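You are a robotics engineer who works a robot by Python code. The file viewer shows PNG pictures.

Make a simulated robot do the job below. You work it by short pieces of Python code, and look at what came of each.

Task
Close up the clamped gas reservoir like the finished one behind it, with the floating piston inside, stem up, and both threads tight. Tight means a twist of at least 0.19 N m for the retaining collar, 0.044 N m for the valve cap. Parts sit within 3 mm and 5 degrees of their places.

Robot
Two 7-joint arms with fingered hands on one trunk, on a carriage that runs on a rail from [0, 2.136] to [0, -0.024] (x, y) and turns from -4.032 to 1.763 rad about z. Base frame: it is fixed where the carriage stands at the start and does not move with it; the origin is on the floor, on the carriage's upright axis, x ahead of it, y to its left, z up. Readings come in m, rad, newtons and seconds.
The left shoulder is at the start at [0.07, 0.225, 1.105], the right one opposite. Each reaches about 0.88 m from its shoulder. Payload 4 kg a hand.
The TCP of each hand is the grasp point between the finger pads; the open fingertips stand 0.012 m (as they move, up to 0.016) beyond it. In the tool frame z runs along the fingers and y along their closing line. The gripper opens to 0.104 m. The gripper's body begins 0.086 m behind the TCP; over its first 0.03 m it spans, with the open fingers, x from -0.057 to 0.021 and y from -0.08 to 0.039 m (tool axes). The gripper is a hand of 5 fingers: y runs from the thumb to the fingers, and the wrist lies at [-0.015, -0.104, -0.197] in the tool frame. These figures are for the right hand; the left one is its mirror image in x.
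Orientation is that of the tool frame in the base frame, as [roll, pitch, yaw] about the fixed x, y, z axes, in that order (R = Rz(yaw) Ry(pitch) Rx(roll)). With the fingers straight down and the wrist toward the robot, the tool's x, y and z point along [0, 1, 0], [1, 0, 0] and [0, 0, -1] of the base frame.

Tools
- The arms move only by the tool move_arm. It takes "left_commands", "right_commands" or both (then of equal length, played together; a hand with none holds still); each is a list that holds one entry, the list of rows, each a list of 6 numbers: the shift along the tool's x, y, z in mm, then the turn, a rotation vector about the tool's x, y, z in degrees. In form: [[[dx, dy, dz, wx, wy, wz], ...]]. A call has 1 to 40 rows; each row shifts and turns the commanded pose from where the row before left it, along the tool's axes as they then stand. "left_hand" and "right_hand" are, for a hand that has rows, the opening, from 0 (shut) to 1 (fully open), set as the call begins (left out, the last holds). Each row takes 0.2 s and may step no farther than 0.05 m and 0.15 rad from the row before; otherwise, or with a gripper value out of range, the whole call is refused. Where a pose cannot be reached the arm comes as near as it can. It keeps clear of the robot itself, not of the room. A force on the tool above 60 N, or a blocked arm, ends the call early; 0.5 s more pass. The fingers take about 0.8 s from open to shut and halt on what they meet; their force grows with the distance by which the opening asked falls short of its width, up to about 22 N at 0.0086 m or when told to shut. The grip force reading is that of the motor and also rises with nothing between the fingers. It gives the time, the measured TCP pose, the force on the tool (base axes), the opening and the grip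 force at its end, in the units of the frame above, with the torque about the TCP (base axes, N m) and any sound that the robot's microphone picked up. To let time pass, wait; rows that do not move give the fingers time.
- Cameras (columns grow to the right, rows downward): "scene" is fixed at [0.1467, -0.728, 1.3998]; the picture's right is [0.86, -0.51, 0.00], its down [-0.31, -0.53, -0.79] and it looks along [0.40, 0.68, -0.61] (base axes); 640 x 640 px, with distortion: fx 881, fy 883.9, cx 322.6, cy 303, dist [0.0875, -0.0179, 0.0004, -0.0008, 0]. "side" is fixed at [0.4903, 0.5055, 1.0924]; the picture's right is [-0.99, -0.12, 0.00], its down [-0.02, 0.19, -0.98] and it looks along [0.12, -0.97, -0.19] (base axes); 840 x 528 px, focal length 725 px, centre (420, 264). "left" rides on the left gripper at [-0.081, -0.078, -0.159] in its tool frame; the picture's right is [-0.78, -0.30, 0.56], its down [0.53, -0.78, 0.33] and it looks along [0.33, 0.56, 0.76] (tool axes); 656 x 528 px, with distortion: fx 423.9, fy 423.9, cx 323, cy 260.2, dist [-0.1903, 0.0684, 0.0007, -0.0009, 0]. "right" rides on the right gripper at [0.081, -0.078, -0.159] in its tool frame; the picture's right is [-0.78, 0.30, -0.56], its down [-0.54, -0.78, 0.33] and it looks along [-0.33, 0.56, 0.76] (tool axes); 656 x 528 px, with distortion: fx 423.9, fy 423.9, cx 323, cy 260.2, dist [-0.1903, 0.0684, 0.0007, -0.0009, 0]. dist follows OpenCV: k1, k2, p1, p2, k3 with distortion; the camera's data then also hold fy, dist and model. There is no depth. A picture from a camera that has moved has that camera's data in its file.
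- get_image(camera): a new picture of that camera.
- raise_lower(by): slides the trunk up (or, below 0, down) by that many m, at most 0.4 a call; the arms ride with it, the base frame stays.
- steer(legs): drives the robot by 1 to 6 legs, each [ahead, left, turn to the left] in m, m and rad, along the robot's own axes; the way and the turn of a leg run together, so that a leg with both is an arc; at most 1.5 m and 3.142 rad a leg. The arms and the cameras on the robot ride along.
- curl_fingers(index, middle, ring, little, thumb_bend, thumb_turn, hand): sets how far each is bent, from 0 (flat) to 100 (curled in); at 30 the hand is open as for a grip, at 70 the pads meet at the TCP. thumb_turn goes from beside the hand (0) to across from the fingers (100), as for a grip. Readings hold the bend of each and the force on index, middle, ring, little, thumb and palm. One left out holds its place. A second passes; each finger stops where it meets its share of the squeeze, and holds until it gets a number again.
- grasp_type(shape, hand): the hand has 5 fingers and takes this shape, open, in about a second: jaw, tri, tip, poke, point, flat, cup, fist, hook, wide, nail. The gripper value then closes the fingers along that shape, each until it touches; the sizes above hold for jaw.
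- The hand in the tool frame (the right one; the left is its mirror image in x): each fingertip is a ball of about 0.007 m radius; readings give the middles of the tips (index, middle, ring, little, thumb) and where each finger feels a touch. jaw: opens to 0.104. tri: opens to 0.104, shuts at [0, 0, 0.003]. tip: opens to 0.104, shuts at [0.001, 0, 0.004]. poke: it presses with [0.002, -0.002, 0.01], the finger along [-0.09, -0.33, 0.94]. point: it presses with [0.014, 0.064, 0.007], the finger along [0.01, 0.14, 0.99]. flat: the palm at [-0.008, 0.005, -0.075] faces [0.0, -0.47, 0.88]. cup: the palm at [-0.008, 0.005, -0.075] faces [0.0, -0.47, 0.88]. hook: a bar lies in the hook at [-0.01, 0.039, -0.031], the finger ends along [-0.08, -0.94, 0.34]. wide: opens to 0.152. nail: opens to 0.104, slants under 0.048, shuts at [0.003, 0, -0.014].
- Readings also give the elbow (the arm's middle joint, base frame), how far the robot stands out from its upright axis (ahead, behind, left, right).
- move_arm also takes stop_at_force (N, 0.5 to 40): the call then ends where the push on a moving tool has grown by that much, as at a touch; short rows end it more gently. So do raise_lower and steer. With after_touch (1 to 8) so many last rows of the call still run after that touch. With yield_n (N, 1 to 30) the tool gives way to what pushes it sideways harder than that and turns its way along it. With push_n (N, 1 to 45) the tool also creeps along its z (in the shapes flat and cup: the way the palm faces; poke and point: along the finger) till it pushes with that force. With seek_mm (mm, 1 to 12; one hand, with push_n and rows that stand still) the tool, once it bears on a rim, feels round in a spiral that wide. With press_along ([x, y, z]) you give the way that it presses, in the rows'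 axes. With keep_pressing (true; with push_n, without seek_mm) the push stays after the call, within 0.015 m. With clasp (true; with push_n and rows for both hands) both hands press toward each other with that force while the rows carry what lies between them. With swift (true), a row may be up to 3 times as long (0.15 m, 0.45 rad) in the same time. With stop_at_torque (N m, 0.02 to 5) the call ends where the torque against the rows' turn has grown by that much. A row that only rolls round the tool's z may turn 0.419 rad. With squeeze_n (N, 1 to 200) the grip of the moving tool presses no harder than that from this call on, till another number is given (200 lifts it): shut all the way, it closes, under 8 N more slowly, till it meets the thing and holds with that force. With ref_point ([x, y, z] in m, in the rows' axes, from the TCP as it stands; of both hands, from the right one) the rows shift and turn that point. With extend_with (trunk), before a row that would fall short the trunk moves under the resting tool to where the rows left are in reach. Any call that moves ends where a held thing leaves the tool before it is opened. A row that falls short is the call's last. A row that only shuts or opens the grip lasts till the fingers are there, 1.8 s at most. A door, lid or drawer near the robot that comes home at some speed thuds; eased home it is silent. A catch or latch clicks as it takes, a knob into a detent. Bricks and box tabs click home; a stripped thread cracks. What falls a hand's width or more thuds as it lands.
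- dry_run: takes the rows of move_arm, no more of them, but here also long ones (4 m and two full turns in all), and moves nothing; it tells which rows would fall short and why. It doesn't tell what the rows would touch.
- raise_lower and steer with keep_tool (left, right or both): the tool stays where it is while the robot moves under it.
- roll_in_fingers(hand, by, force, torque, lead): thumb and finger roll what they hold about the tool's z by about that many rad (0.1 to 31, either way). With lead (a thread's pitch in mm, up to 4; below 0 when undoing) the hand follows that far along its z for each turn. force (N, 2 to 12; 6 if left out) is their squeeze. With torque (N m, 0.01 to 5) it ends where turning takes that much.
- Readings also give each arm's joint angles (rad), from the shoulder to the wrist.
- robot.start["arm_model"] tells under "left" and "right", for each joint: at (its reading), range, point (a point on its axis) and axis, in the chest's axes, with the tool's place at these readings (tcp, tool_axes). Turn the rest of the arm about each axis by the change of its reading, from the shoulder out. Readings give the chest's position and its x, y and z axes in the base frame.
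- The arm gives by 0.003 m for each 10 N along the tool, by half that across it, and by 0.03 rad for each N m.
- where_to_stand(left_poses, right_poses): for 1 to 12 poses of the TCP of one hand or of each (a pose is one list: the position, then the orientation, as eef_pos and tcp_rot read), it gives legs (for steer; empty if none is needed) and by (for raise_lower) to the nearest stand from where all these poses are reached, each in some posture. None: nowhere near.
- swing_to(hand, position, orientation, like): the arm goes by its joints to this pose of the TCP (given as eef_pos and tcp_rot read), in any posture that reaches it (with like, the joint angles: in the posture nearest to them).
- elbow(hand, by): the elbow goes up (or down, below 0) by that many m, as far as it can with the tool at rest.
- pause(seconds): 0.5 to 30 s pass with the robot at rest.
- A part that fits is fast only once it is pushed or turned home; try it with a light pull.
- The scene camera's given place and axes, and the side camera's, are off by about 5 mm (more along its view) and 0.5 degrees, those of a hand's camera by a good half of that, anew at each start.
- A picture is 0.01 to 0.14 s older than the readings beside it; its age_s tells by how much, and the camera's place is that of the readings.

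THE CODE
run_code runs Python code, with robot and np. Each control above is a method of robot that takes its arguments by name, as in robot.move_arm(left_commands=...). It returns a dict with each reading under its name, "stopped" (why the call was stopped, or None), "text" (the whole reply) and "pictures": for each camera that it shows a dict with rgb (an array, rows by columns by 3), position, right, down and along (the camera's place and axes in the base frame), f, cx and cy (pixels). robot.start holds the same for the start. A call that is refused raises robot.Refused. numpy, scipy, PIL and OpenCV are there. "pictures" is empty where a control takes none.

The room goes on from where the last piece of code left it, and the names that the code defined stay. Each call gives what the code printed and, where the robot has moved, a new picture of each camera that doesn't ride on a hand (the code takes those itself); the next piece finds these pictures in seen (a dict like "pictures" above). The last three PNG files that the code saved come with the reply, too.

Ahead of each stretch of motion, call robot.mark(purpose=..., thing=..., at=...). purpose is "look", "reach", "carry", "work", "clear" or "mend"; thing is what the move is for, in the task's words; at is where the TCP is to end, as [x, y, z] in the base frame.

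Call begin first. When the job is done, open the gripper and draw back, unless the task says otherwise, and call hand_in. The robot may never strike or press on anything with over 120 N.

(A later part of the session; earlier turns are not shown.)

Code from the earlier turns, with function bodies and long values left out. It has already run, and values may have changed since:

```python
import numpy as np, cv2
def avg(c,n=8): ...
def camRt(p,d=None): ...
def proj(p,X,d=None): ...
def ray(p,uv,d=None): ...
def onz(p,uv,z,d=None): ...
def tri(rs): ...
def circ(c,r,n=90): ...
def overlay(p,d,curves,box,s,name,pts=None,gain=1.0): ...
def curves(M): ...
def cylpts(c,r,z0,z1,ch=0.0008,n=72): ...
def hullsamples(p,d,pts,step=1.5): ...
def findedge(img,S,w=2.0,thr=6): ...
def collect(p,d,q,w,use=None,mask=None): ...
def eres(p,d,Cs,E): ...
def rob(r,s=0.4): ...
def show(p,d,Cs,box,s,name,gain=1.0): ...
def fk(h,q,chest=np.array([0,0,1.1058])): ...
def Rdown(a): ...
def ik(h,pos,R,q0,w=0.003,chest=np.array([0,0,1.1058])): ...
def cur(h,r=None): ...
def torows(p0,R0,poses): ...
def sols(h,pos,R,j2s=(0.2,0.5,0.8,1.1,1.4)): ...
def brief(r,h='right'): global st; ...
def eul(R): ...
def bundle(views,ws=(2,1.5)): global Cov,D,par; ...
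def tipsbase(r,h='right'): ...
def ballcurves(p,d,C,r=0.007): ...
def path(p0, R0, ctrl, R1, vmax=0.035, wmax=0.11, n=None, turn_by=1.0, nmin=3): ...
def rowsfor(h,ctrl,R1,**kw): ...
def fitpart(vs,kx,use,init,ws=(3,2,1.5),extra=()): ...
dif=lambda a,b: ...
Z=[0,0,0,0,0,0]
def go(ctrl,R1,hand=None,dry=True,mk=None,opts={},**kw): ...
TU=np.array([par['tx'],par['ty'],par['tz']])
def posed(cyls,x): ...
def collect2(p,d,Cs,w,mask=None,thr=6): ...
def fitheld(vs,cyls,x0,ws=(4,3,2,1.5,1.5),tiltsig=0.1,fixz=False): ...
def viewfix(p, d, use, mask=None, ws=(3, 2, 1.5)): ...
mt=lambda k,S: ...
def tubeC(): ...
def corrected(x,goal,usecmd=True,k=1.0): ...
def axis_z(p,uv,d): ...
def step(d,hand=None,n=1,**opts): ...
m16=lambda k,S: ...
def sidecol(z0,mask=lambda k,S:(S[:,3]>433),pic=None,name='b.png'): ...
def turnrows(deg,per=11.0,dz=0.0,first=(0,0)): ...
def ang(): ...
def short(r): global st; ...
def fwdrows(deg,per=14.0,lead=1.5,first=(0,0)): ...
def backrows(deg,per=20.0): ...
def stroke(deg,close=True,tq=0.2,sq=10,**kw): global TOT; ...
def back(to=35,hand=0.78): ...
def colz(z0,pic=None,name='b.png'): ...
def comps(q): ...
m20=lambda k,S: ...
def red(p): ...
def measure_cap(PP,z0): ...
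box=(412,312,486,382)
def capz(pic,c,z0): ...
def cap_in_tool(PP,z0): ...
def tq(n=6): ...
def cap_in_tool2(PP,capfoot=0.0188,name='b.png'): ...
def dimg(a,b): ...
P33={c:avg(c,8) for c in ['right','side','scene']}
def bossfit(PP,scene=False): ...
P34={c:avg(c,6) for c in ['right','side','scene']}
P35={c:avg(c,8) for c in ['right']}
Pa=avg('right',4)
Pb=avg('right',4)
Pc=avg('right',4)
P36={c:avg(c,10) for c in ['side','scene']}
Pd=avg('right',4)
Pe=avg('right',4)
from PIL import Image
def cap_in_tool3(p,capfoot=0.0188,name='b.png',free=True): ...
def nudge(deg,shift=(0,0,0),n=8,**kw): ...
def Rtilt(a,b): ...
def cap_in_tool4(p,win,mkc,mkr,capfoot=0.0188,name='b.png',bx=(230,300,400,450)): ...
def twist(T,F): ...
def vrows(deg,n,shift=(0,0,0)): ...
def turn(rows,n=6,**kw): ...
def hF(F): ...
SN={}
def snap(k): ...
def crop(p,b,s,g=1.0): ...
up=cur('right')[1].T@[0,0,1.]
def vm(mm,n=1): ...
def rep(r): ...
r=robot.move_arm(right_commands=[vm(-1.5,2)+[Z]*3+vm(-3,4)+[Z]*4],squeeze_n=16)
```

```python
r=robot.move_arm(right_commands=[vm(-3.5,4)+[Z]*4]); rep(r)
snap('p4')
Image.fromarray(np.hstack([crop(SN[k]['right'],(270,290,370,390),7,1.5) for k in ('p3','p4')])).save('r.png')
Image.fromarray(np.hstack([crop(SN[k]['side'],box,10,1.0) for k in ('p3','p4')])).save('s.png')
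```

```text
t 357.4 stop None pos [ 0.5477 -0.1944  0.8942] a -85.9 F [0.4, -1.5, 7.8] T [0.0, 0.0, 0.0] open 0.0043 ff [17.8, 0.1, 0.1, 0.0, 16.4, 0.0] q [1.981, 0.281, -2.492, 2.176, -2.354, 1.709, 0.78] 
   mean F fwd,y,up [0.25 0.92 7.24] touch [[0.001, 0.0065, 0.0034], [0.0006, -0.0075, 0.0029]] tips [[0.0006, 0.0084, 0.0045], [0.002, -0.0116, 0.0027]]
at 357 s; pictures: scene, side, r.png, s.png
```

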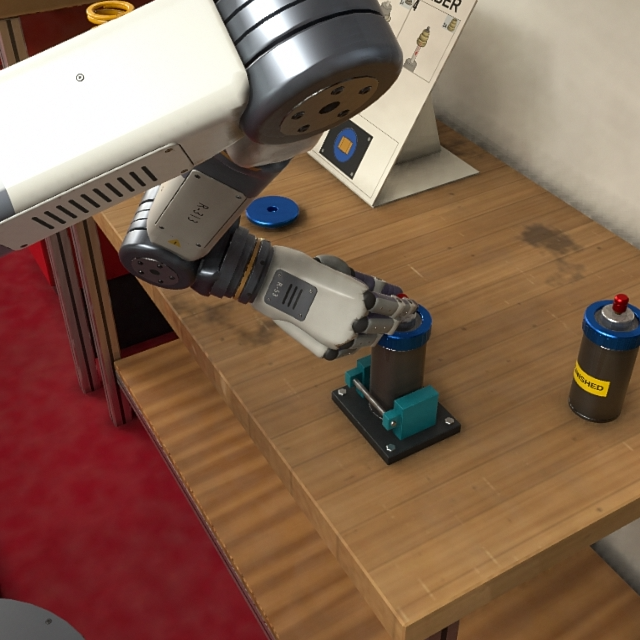

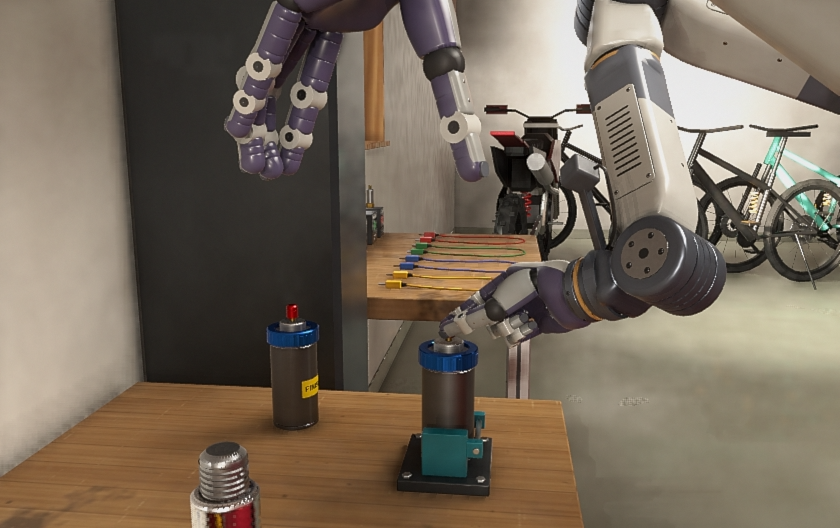

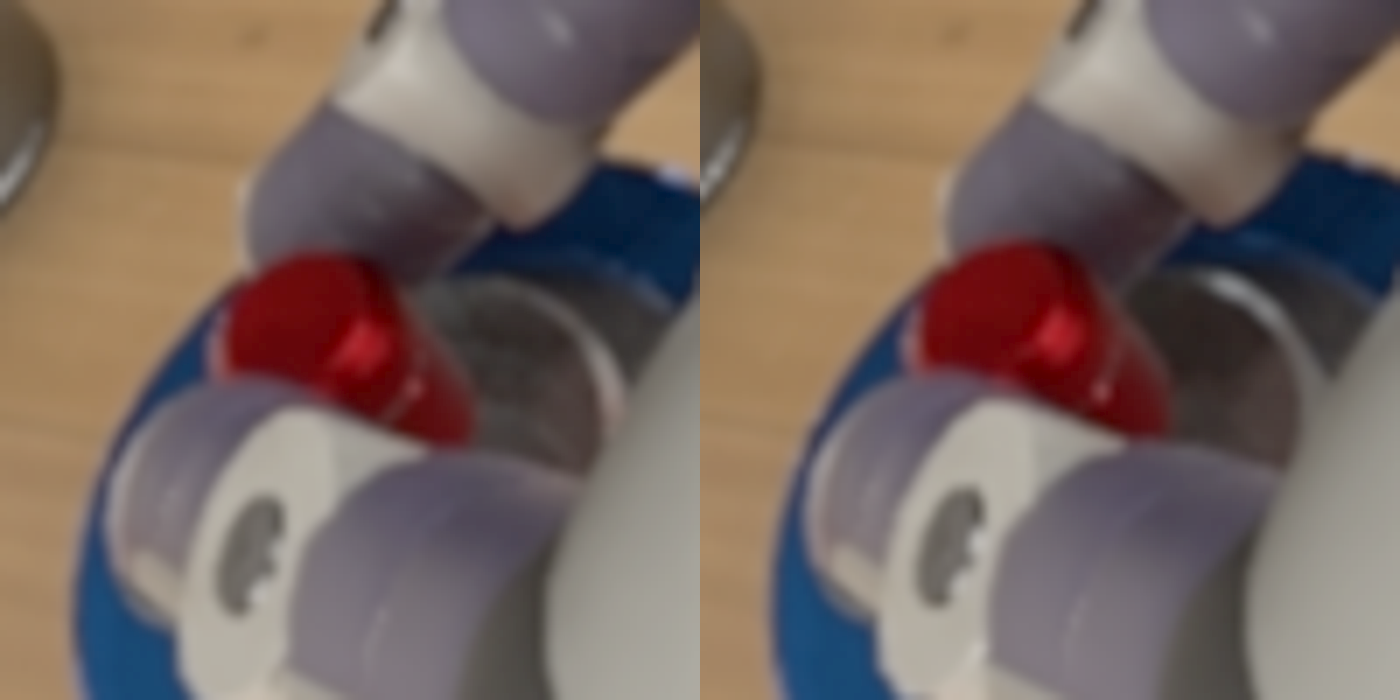

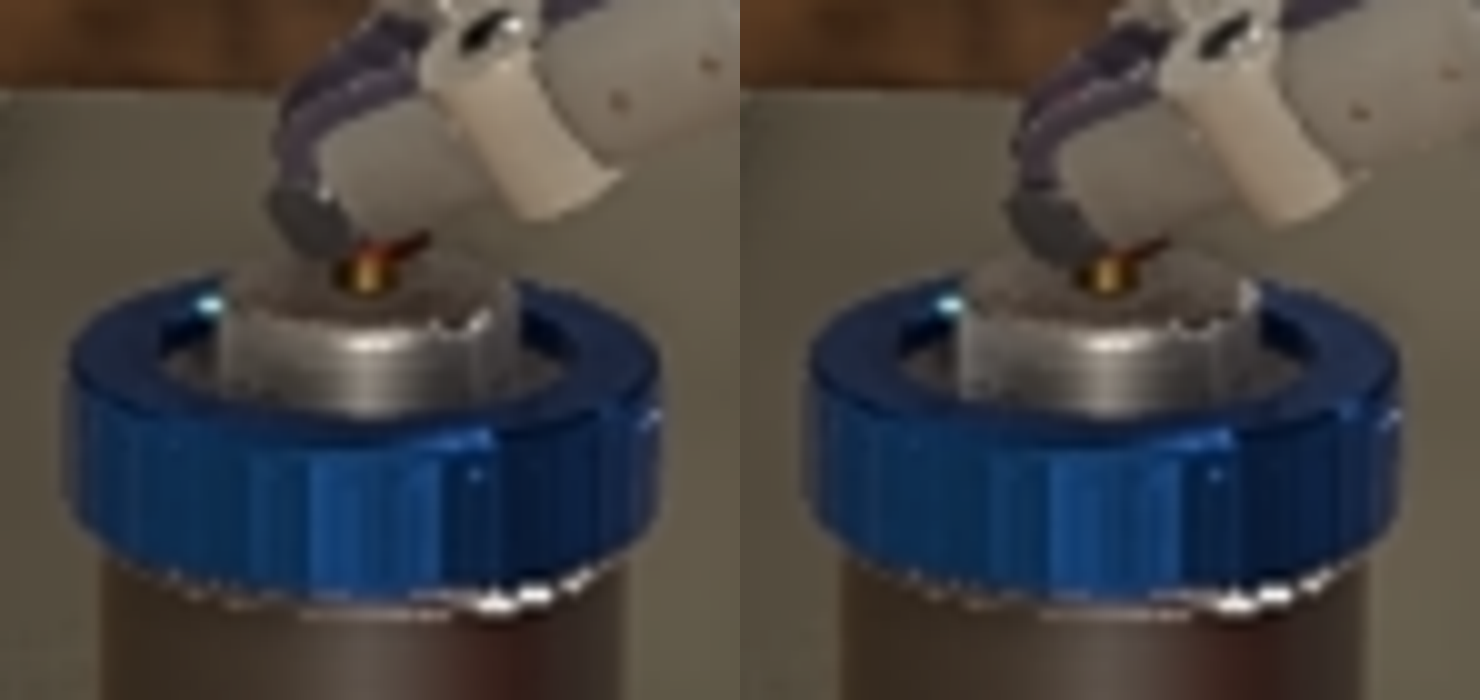

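```python
r=robot.move_arm(right_commands=[vm(-6,5)+[Z]*4]); rep(r)
snap('p5')
Image.fromarray(np.hstack([crop(SN[k]['right'],(270,290,370,390),7,1.5) for k in ('p4','p5')])).save('r.png')
Image.fromarray(np.hstack([crop(SN[k]['side'],box,10,1.0) for k in ('p4','p5')])).save('s.png')
```

```text
t 359.3 stop None pos [ 0.5507 -0.1941  0.8866] a -85.9 F [7.3, -2.0, 10.3] T [-0.03, -0.04, 0.01] open 0.0065 ff [20.4, 0.1, 0.1, 0.0, 14.4, 0.1] q [1.965, 0.276, -2.498, 2.162, -2.365, 1.709, 0.787] 
   mean F fwd,y,up [7.11 2.83 9.79] touch [[-0.0011, 0.0051, 0.0033], [-0.0007, -0.006, 0.0024]] tips [[0.0008, 0.0075, 0.0035], [0.0006, -0.0128, 0.0021]]
at 359 s; pictures: scene, side, r.png, s.png
```

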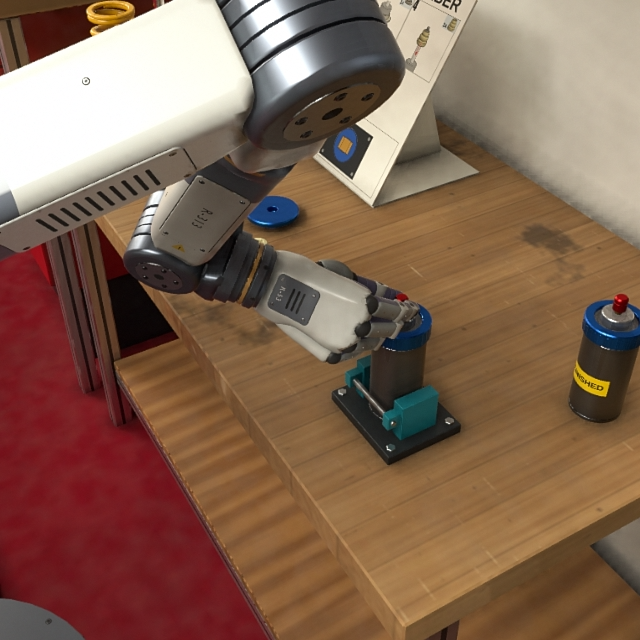

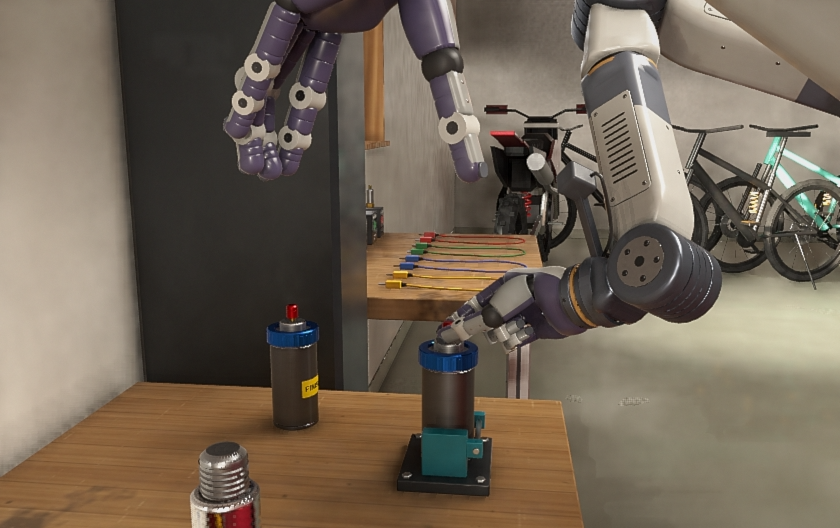

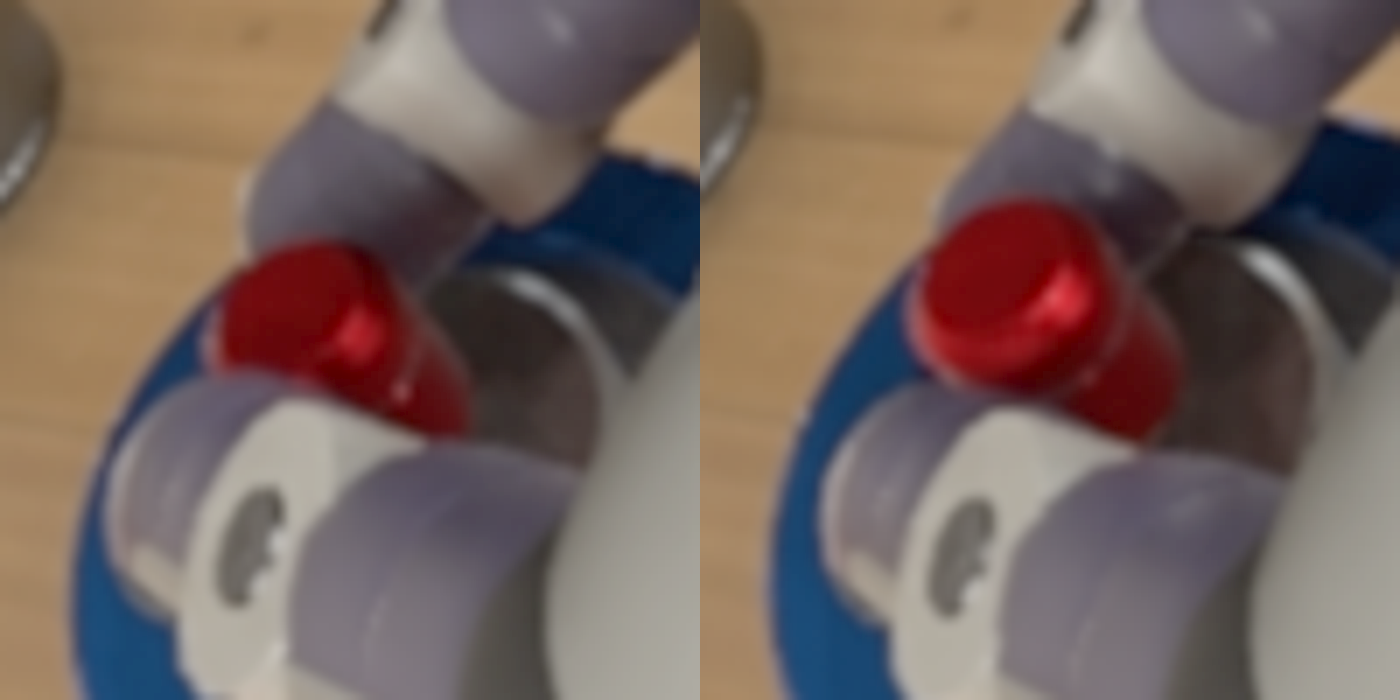

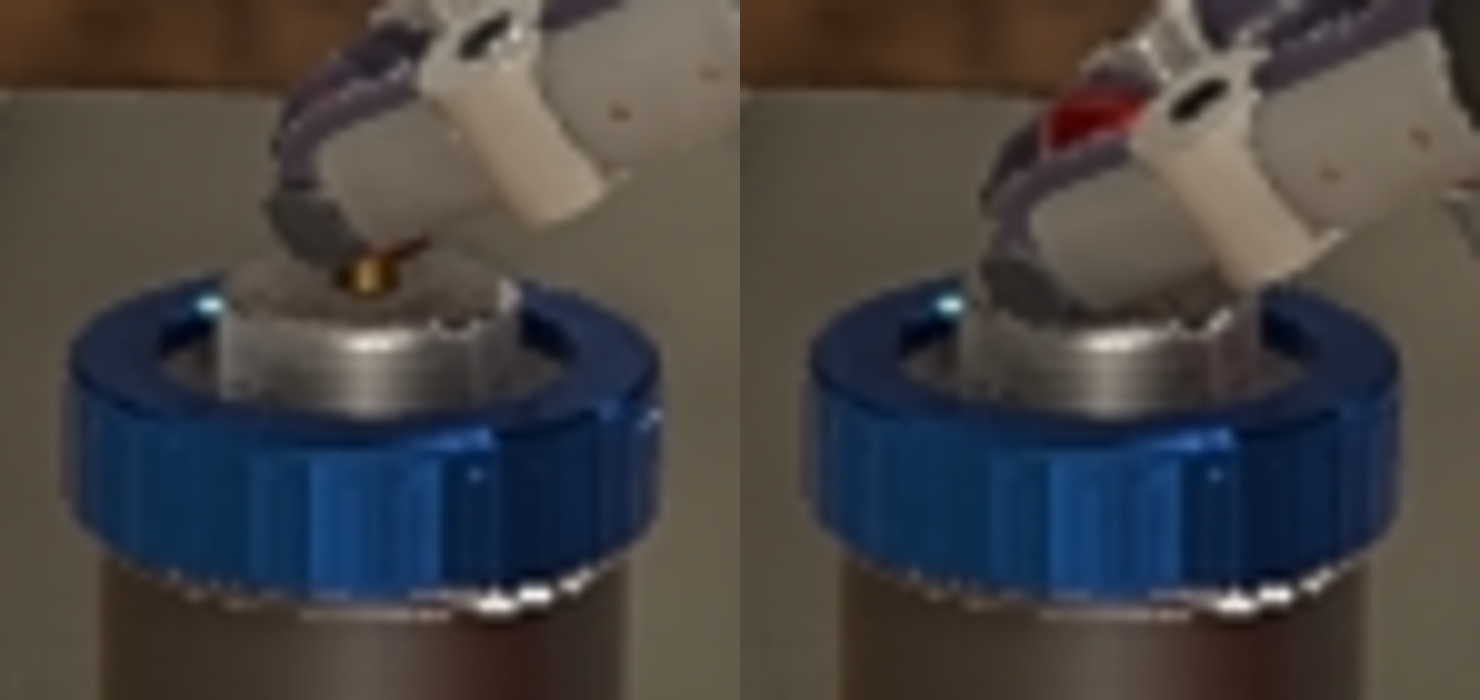

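```python
R=cur('right')[1]; fw=R[:,2]*[1,1,0]; fw/=np.linalg.norm(fw); fwt=R.T@fw
def hv(f,y,u,n=1): return [[*((fwt*f+np.array([0,y,0])+up*u)/n).tolist(),0,0,0]]*n
r=robot.move_arm(right_commands=[hv(0,0.4,5.5,3)+[Z]*3],squeeze_n=4); rep(r)
snap('p6')
Image.fromarray(np.hstack([crop(SN[k]['right'],(270,290,370,390),7,1.5) for k in ('p0','p6')])).save('r.png')
Image.fromarray(np.hstack([crop(SN[k]['side'],box,10,1.0) for k in ('p0','p6')])).save('s.png')
```

```text
t 360.7 stop None pos [ 0.5508 -0.1951  0.8883] a -86.0 F [5.7, -1.3, 1.2] T [-0.01, 0.01, -0.01] open 0.0064 ff [6.7, 0.1, 0.0, 0.1, 3.3, 0.0] q [1.972, 0.279, -2.494, 2.166, -2.358, 1.705, 0.778] snap
   mean F fwd,y,up [6.   1.95 1.97] touch [[0.0007, 0.0047, 0.0021], [-0.0015, -0.0067, 0.0009]] tips [[0.001, 0.0087, 0.0048], [0.0001, -0.0131, 0.0024]]
at 361 s; pictures: scene, side, r.png, s.png
```

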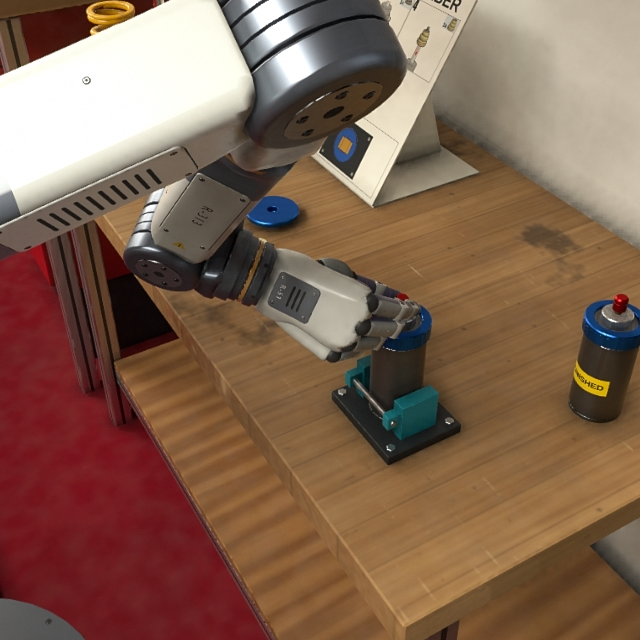

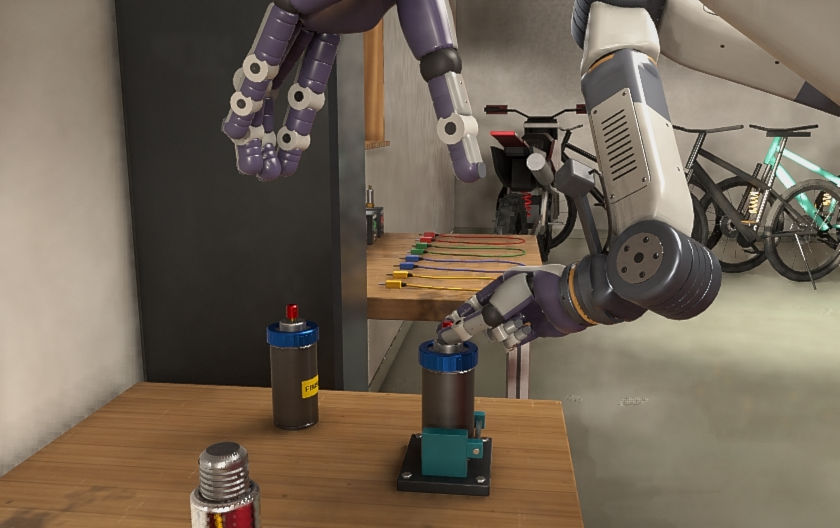

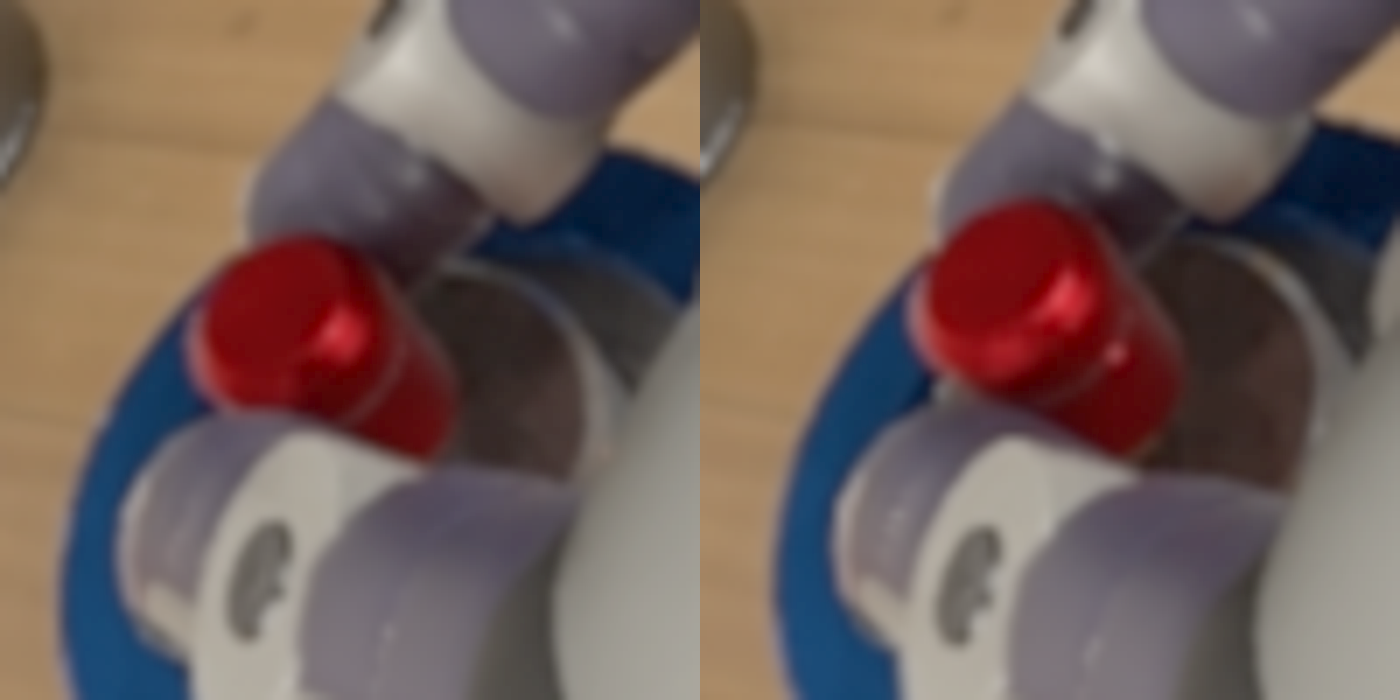

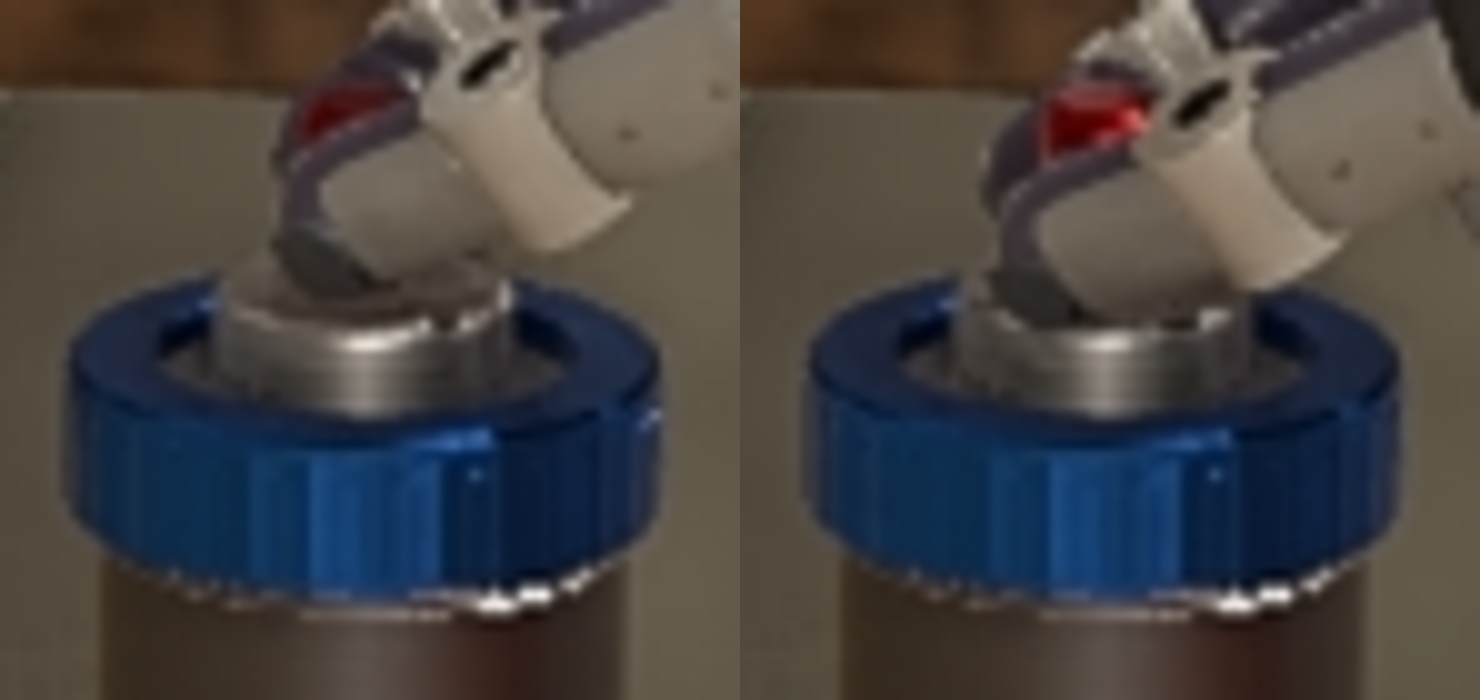

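```python
robot.mark(purpose='reach',thing='valve cap',at=[0.5465,-0.1945,0.8915])
r=robot.move_arm(right_commands=[[Z,Z]+hv(0,0,4.2,2)+[Z]*3],right_hand=0.22); rep(r)
snap('open2'); pr=SN['open2']['right']
c=cap_in_tool4(pr,(270,300,340,370),lambda k,S:((S[:,3]<300)&(S[:,4]<350)),lambda k,S:S[:,3]<1e9,bx=(230,270,400,420))
p,R=cur('right'); dn=R.T@[0,0,-6.1]; print(c+dn,'kin',(R.T@(TU+[0,0.0003,0.0328]-p))*1000+dn)
Image.fromarray(np.hstack([crop(SN[k]['side'],box,10,1.0) for k in ('open1','open2')])).save('s.png')
L=[('P33',P33),('P34',P34),('P35',P35),('P36',P36),('Pa',Pa),('Pb',Pb),('Pc',Pc),('Pd',Pd),('Pe',Pe)]+[(k,SN[k]) for k in ('a114','open1','open2')]
print([(k,list(v.keys())) for k,v in L])
ims=[crop(v['side'],(425,314,475,354),6) for k,v in L if 'side' in v]
while len(ims)%4: ims.append(np.zeros_like(ims[0]))
Image.fromarray(np.vstack([np.hstack(ims[i:i+4]) for i in range(0,len(ims),4)])).save('c.png')
```

```text
t 363.6 stop None pos [ 0.5463 -0.193   0.8931] a -86.0 F [0.0, -0.3, 0.3] T [0.02, 0.03, -0.01] open 0.0232 ff [0.0, 0.0, 0.1, 0.0, 0.0, 0.0] q [1.981, 0.284, -2.489, 2.182, -2.351, 1.712, 0.778] 
   mean F fwd,y,up [-0.24 -0.04 -0.28] touch None tips [[-0.0006, 0.0187, 0.004], [0.0003, -0.0204, 0.0033]]
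[-0.2438 -1.4261 -1.3316] kin [-0.4784  0.5967  2.4737]
[('P33', ['right', 'side', 'scene']), ('P34', ['right', 'side', 'scene']), ('P35', ['right']), ('P36', ['side', 'scene']), ('Pa', ['position', 'right', 'down', 'along', 'f', 'cx', 'cy', 'fy', 'dist', 'model', 'age_s', 'rgb']), ('Pb', ['position', 'right', 'down', 'along', 'f', 'cx', 'cy', 'fy', 'dist', 'model', 'age_s', 'rgb']), ('Pc', ['position', 'right', 'down', 'along', 'f', 'cx', 'cy', 'fy', 'dist', 'model', 'age_s', 'rgb']), ('Pd', ['position', 'right', 'down', 'along', 'f', 'cx', 'cy', 'fy', 'dist', 'model', 'age_s', 'rgb']), ('Pe', ['position', 'right', 'down', 'along', 'f', 'cx', 'cy', 'fy', 'dist', 'model', 'age_s', 'rgb']), ('a114', ['right', 'side', 'scene']), ('open1', ['right', 'side', 'scene']), ('open2', ['right', 'side', 'scene'])]
at 364 s; pictures: scene, side, b.png, s.png, c.png
```

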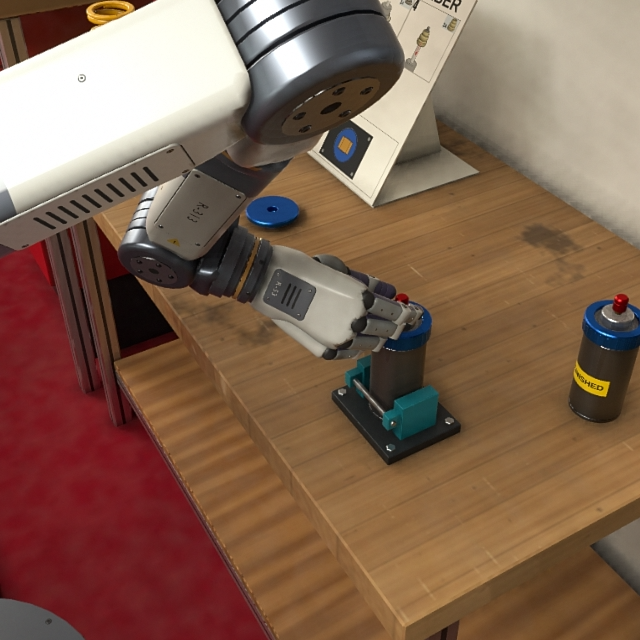

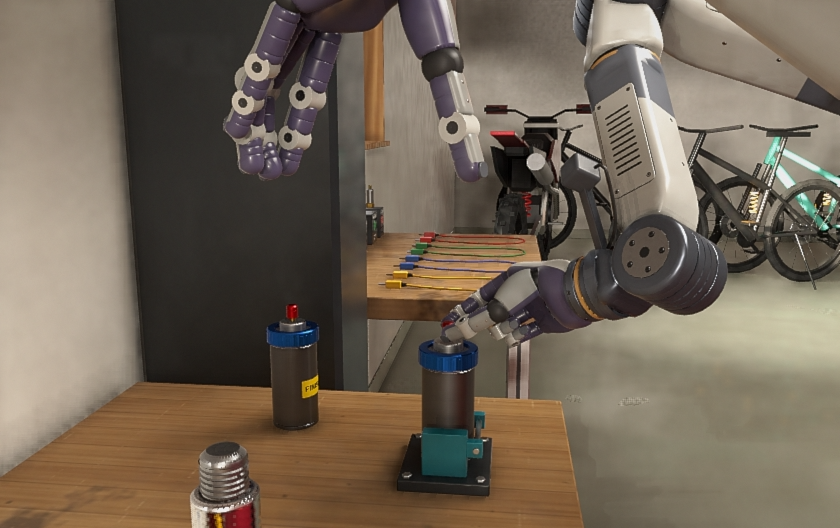

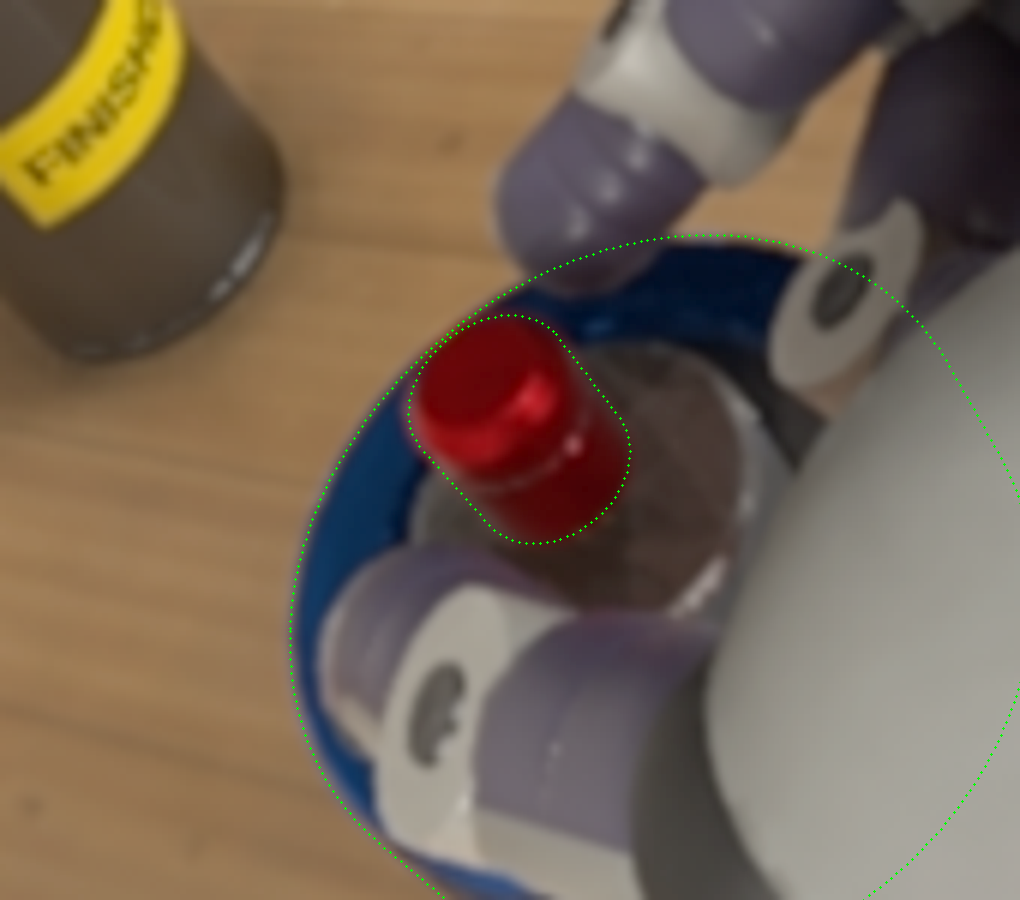

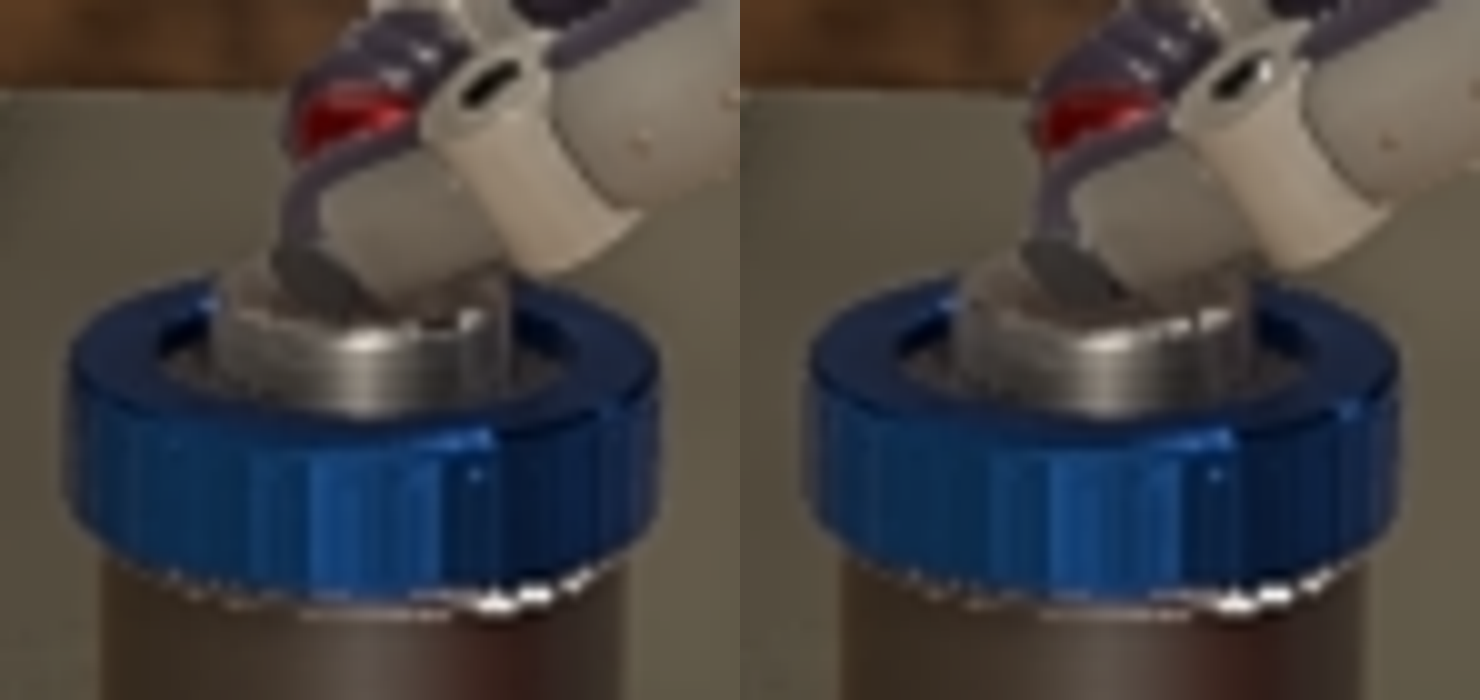

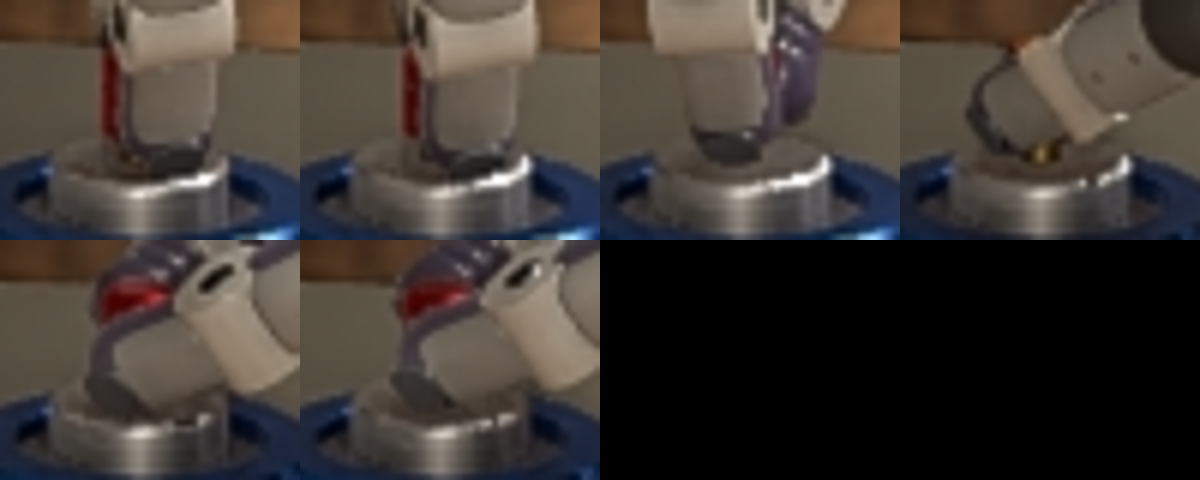

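```python
L=[(k,globals()[k]) for k in ['P25','P26','P27','P28','P29','P30','P31','P32','P33','P34','P36']]+[(k,SN[k]) for k in ('a114','open1','open2')]
def sheet(cam,b,s,name,cols=5):
    ims=[]
    for k,v in L:
        if cam in v:
            im=crop(v[cam],b,s).copy(); cv2.putText(im,k,(3,14),cv2.FONT_HERSHEY_SIMPLEX,0.5,(0,255,0),1); ims.append(im)
    while len(ims)%cols: ims.append(np.zeros_like(ims[0]))
    Image.fromarray(np.vstack([np.hstack(ims[i:i+cols]) for i in range(0,len(ims),cols)])).save(name)
sheet('side',(428,312,470,352),7,'s.png'); sheet('scene',(380,284,422,324),7,'c.png')
```

```text
at 364 s; pictures: s.png, c.png
```

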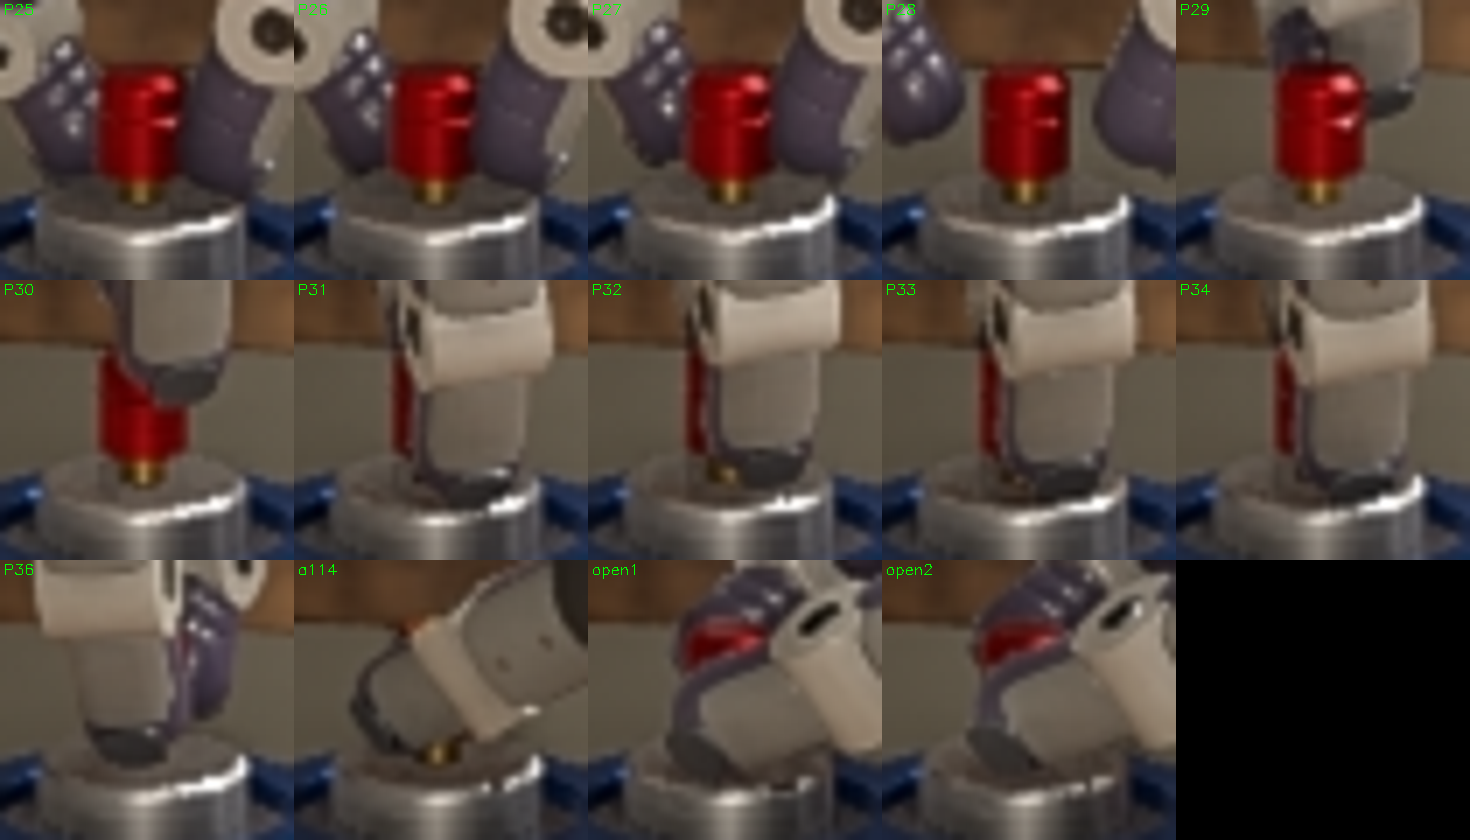

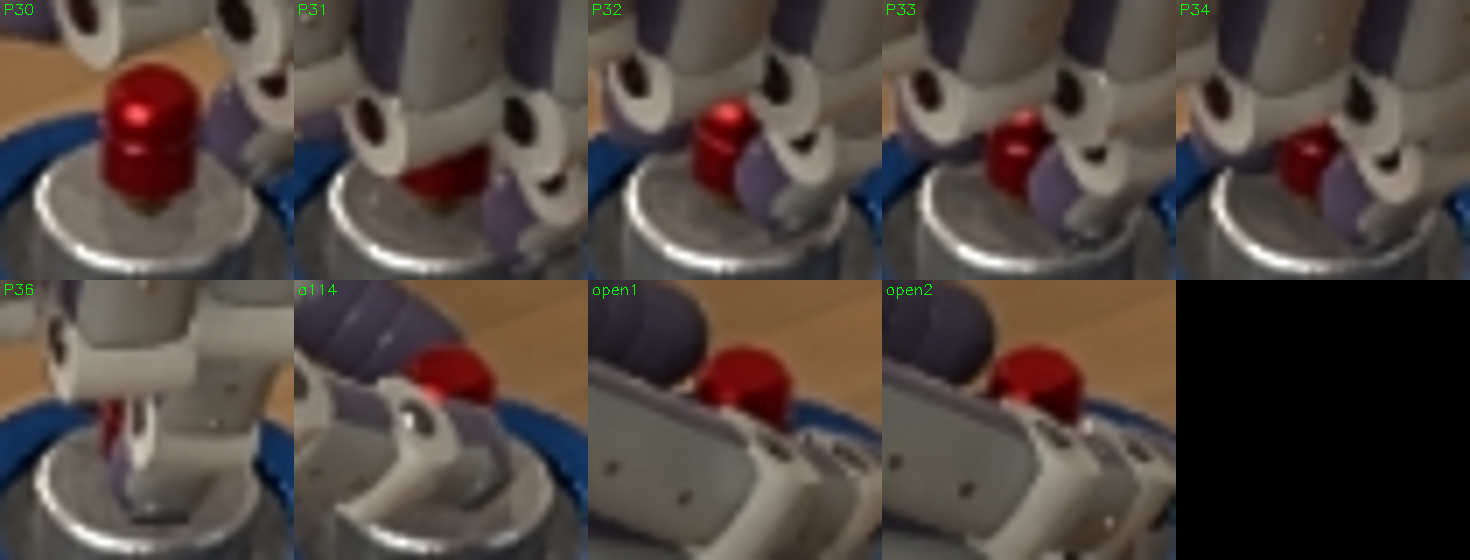

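```python
def edge(p,cols,v0,v1,rising=True):
    a=p['rgb'].astype(float)[v0:v1,cols[0]:cols[1]]
    q=(a[...,0]-1.45*a[...,1]).mean(1)   # chroma profile
    g=(a[...,1]/(a[...,0]+1)).mean(1)
    return q.round(0),g.round(2)
for k,v in L:
    if k in ('P25','P26','P27','P28','P29','open1','open2'):
        q,g=edge(v['side'],(446,451),318,326); print(k,q,g)
for k in ('p0','p5','p6'):
    q,g=edge(SN[k]['side'],(446,451),318,326); print(k,q,g)
print('scene')
for k,v in L:
    if k in ('P30','a114','open1','open2'):
        q,g=edge(v['scene'],(400,404),290,298); print(k,q,g)
for k,v in L[:5]: print(k,(capz(v['side'],TU[:2],TU[2]+0.0188)-TU[2])*1000)
```

```text
P25 [ -2.   2.  12.  41.  69. 100. 125. 127.] [0.69 0.67 0.59 0.32 0.19 0.14 0.07 0.1 ]
P26 [ -1.   2.  14.  41.  71. 100. 125. 126.] [0.69 0.66 0.56 0.3  0.16 0.14 0.07 0.1 ]
P27 [ -1.   3.  16.  42.  70.  98. 124. 127.] [0.69 0.66 0.55 0.31 0.18 0.13 0.06 0.1 ]
P28 [ -0.   4.  18.  44.  71. 101. 125. 127.] [0.68 0.65 0.55 0.34 0.22 0.13 0.06 0.1 ]
P29 [-10. -13.   7.  41.  72.  95. 119. 125.] [0.81 0.8  0.6  0.16 0.05 0.14 0.07 0.1 ]
open1 [-15. -11.   4.  33.  56.  74.  60.  23.] [0.84 0.76 0.66 0.45 0.35 0.2  0.24 0.5 ]
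open2 [-12.  -4.  10.  36.  56.  62.  43.  11.] [0.82 0.72 0.59 0.35 0.24 0.2  0.34 0.59]
p0 [ -7.  -1.  11.  29.  33.  18.  -3. -11.] [0.77 0.69 0.57 0.38 0.36 0.51 0.71 0.79]
p5 [-23.  -6.  10.  32.  50.  65.  51.  15.] [0.85 0.74 0.58 0.41 0.32 0.16 0.25 0.56]
p6 [-16.  -1.   8.  33.  56.  84.  92.  63.] [0.83 0.69 0.62 0.47 0.36 0.16 0.08 0.28]
scene
P30 [-14. -12.  -2.  51.  84.  96.  98. 102.] [0.78 0.75 0.7  0.37 0.12 0.09 0.09 0.07]
a114 [-16.  -9.   8.  39.  77.  93.  96.  98.] [0.83 0.78 0.6  0.41 0.15 0.09 0.09 0.08]
open1 [ -6.  -5.   4.  35.  78.  96.  99. 100.] [0.72 0.71 0.66 0.49 0.18 0.1  0.1  0.09]
open2 [ -7.  -5.   6.  40.  83. 100. 104. 104.] [0.72 0.71 0.66 0.47 0.17 0.11 0.09 0.09]
P25 18.659868373235078
P26 18.772376635782017
P27 18.841398037046098
P28 18.886800184695684
P29 18.96829946565559
at 364 s; pictures: none, as the robot has not moved
```

```python
robot.mark(purpose='work',thing='valve cap',at=[0.5465,-0.1945,0.8915])
REF=[0.0008,-0.0012,0.0030]
rows=hv(-0.2,0.5,0,1)+[Z]*2+vrows(10,7)
T,F=turn(rows,n=4,right_hand=0,squeeze_n=18); print('fwd,y,up',hF(F))
snap('t1')
Image.fromarray(np.hstack([crop(SN[k]['right'],(270,290,370,390),7,1.5) for k in ('p0','t1')])).save('r.png')
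```

```text
t 366.6 stop None pos [ 0.5472 -0.1938  0.892 ] a -95.9 F [-0.3, 0.8, -0.4] T [-0.01, -0.01, 0.05] open 0.0084 ff [17.1, 0.0, 0.0, 0.1, 18.3, 0.0] q [1.932, 0.244, -2.405, 2.084, -2.176, 1.799, 0.806] 
 touch [[0.0006, 0.0045, 0.0036], None, None, None, [0.0001, -0.0081, 0.0034]] tips [[0.0009, 0.0093, 0.0038], [-0.0005, -0.0123, 0.0022]]
   367.1 T [0.01, 0.01, 0.04] F [-0.18, 0.13, 0.09] ff [17.3, 0.0, 0.1, 0.1, 18.2, 0.0] 17.8 
   367.6 T [0.0, -0.02, 0.04] F [-0.48, 0.52, 0.55] ff [17.1, 0.1, 0.0, 0.1, 18.2, 0.1] 17.8 
   368.1 T [0.0, 0.04, 0.05] F [-0.84, 0.74, 0.13] ff [16.3, 0.1, 0.0, 0.0, 17.8, 0.1] 18.8 
   368.6 T [-0.03, -0.01, 0.03] F [-1.04, 0.53, 0.46] ff [16.5, 0.0, 0.0, 0.0, 17.8, 0.1] 18.2 
t 368.6 stop None pos [ 0.5469 -0.1938  0.8919] a -95.9 F [-0.6, 1.1, 0.8] T [-0.03, -0.01, 0.03] open 0.0081 ff [16.5, 0.0, 0.0, 0.0, 17.8, 0.1] q [1.932, 0.244, -2.405, 2.086, -2.176, 1.799, 0.806] 
 touch [[0.0003, 0.0045, 0.0046], None, None, None, [0.0009, -0.0081, 0.0032]] tips [[0.0009, 0.0093, 0.0038], [-0.0004, -0.0115, 0.0021]]
mean T [-0.006  0.002  0.042] twist 0.0399
fwd,y,up [-0.68 -0.41  0.31]
at 369 s; pictures: scene, side, r.png
```

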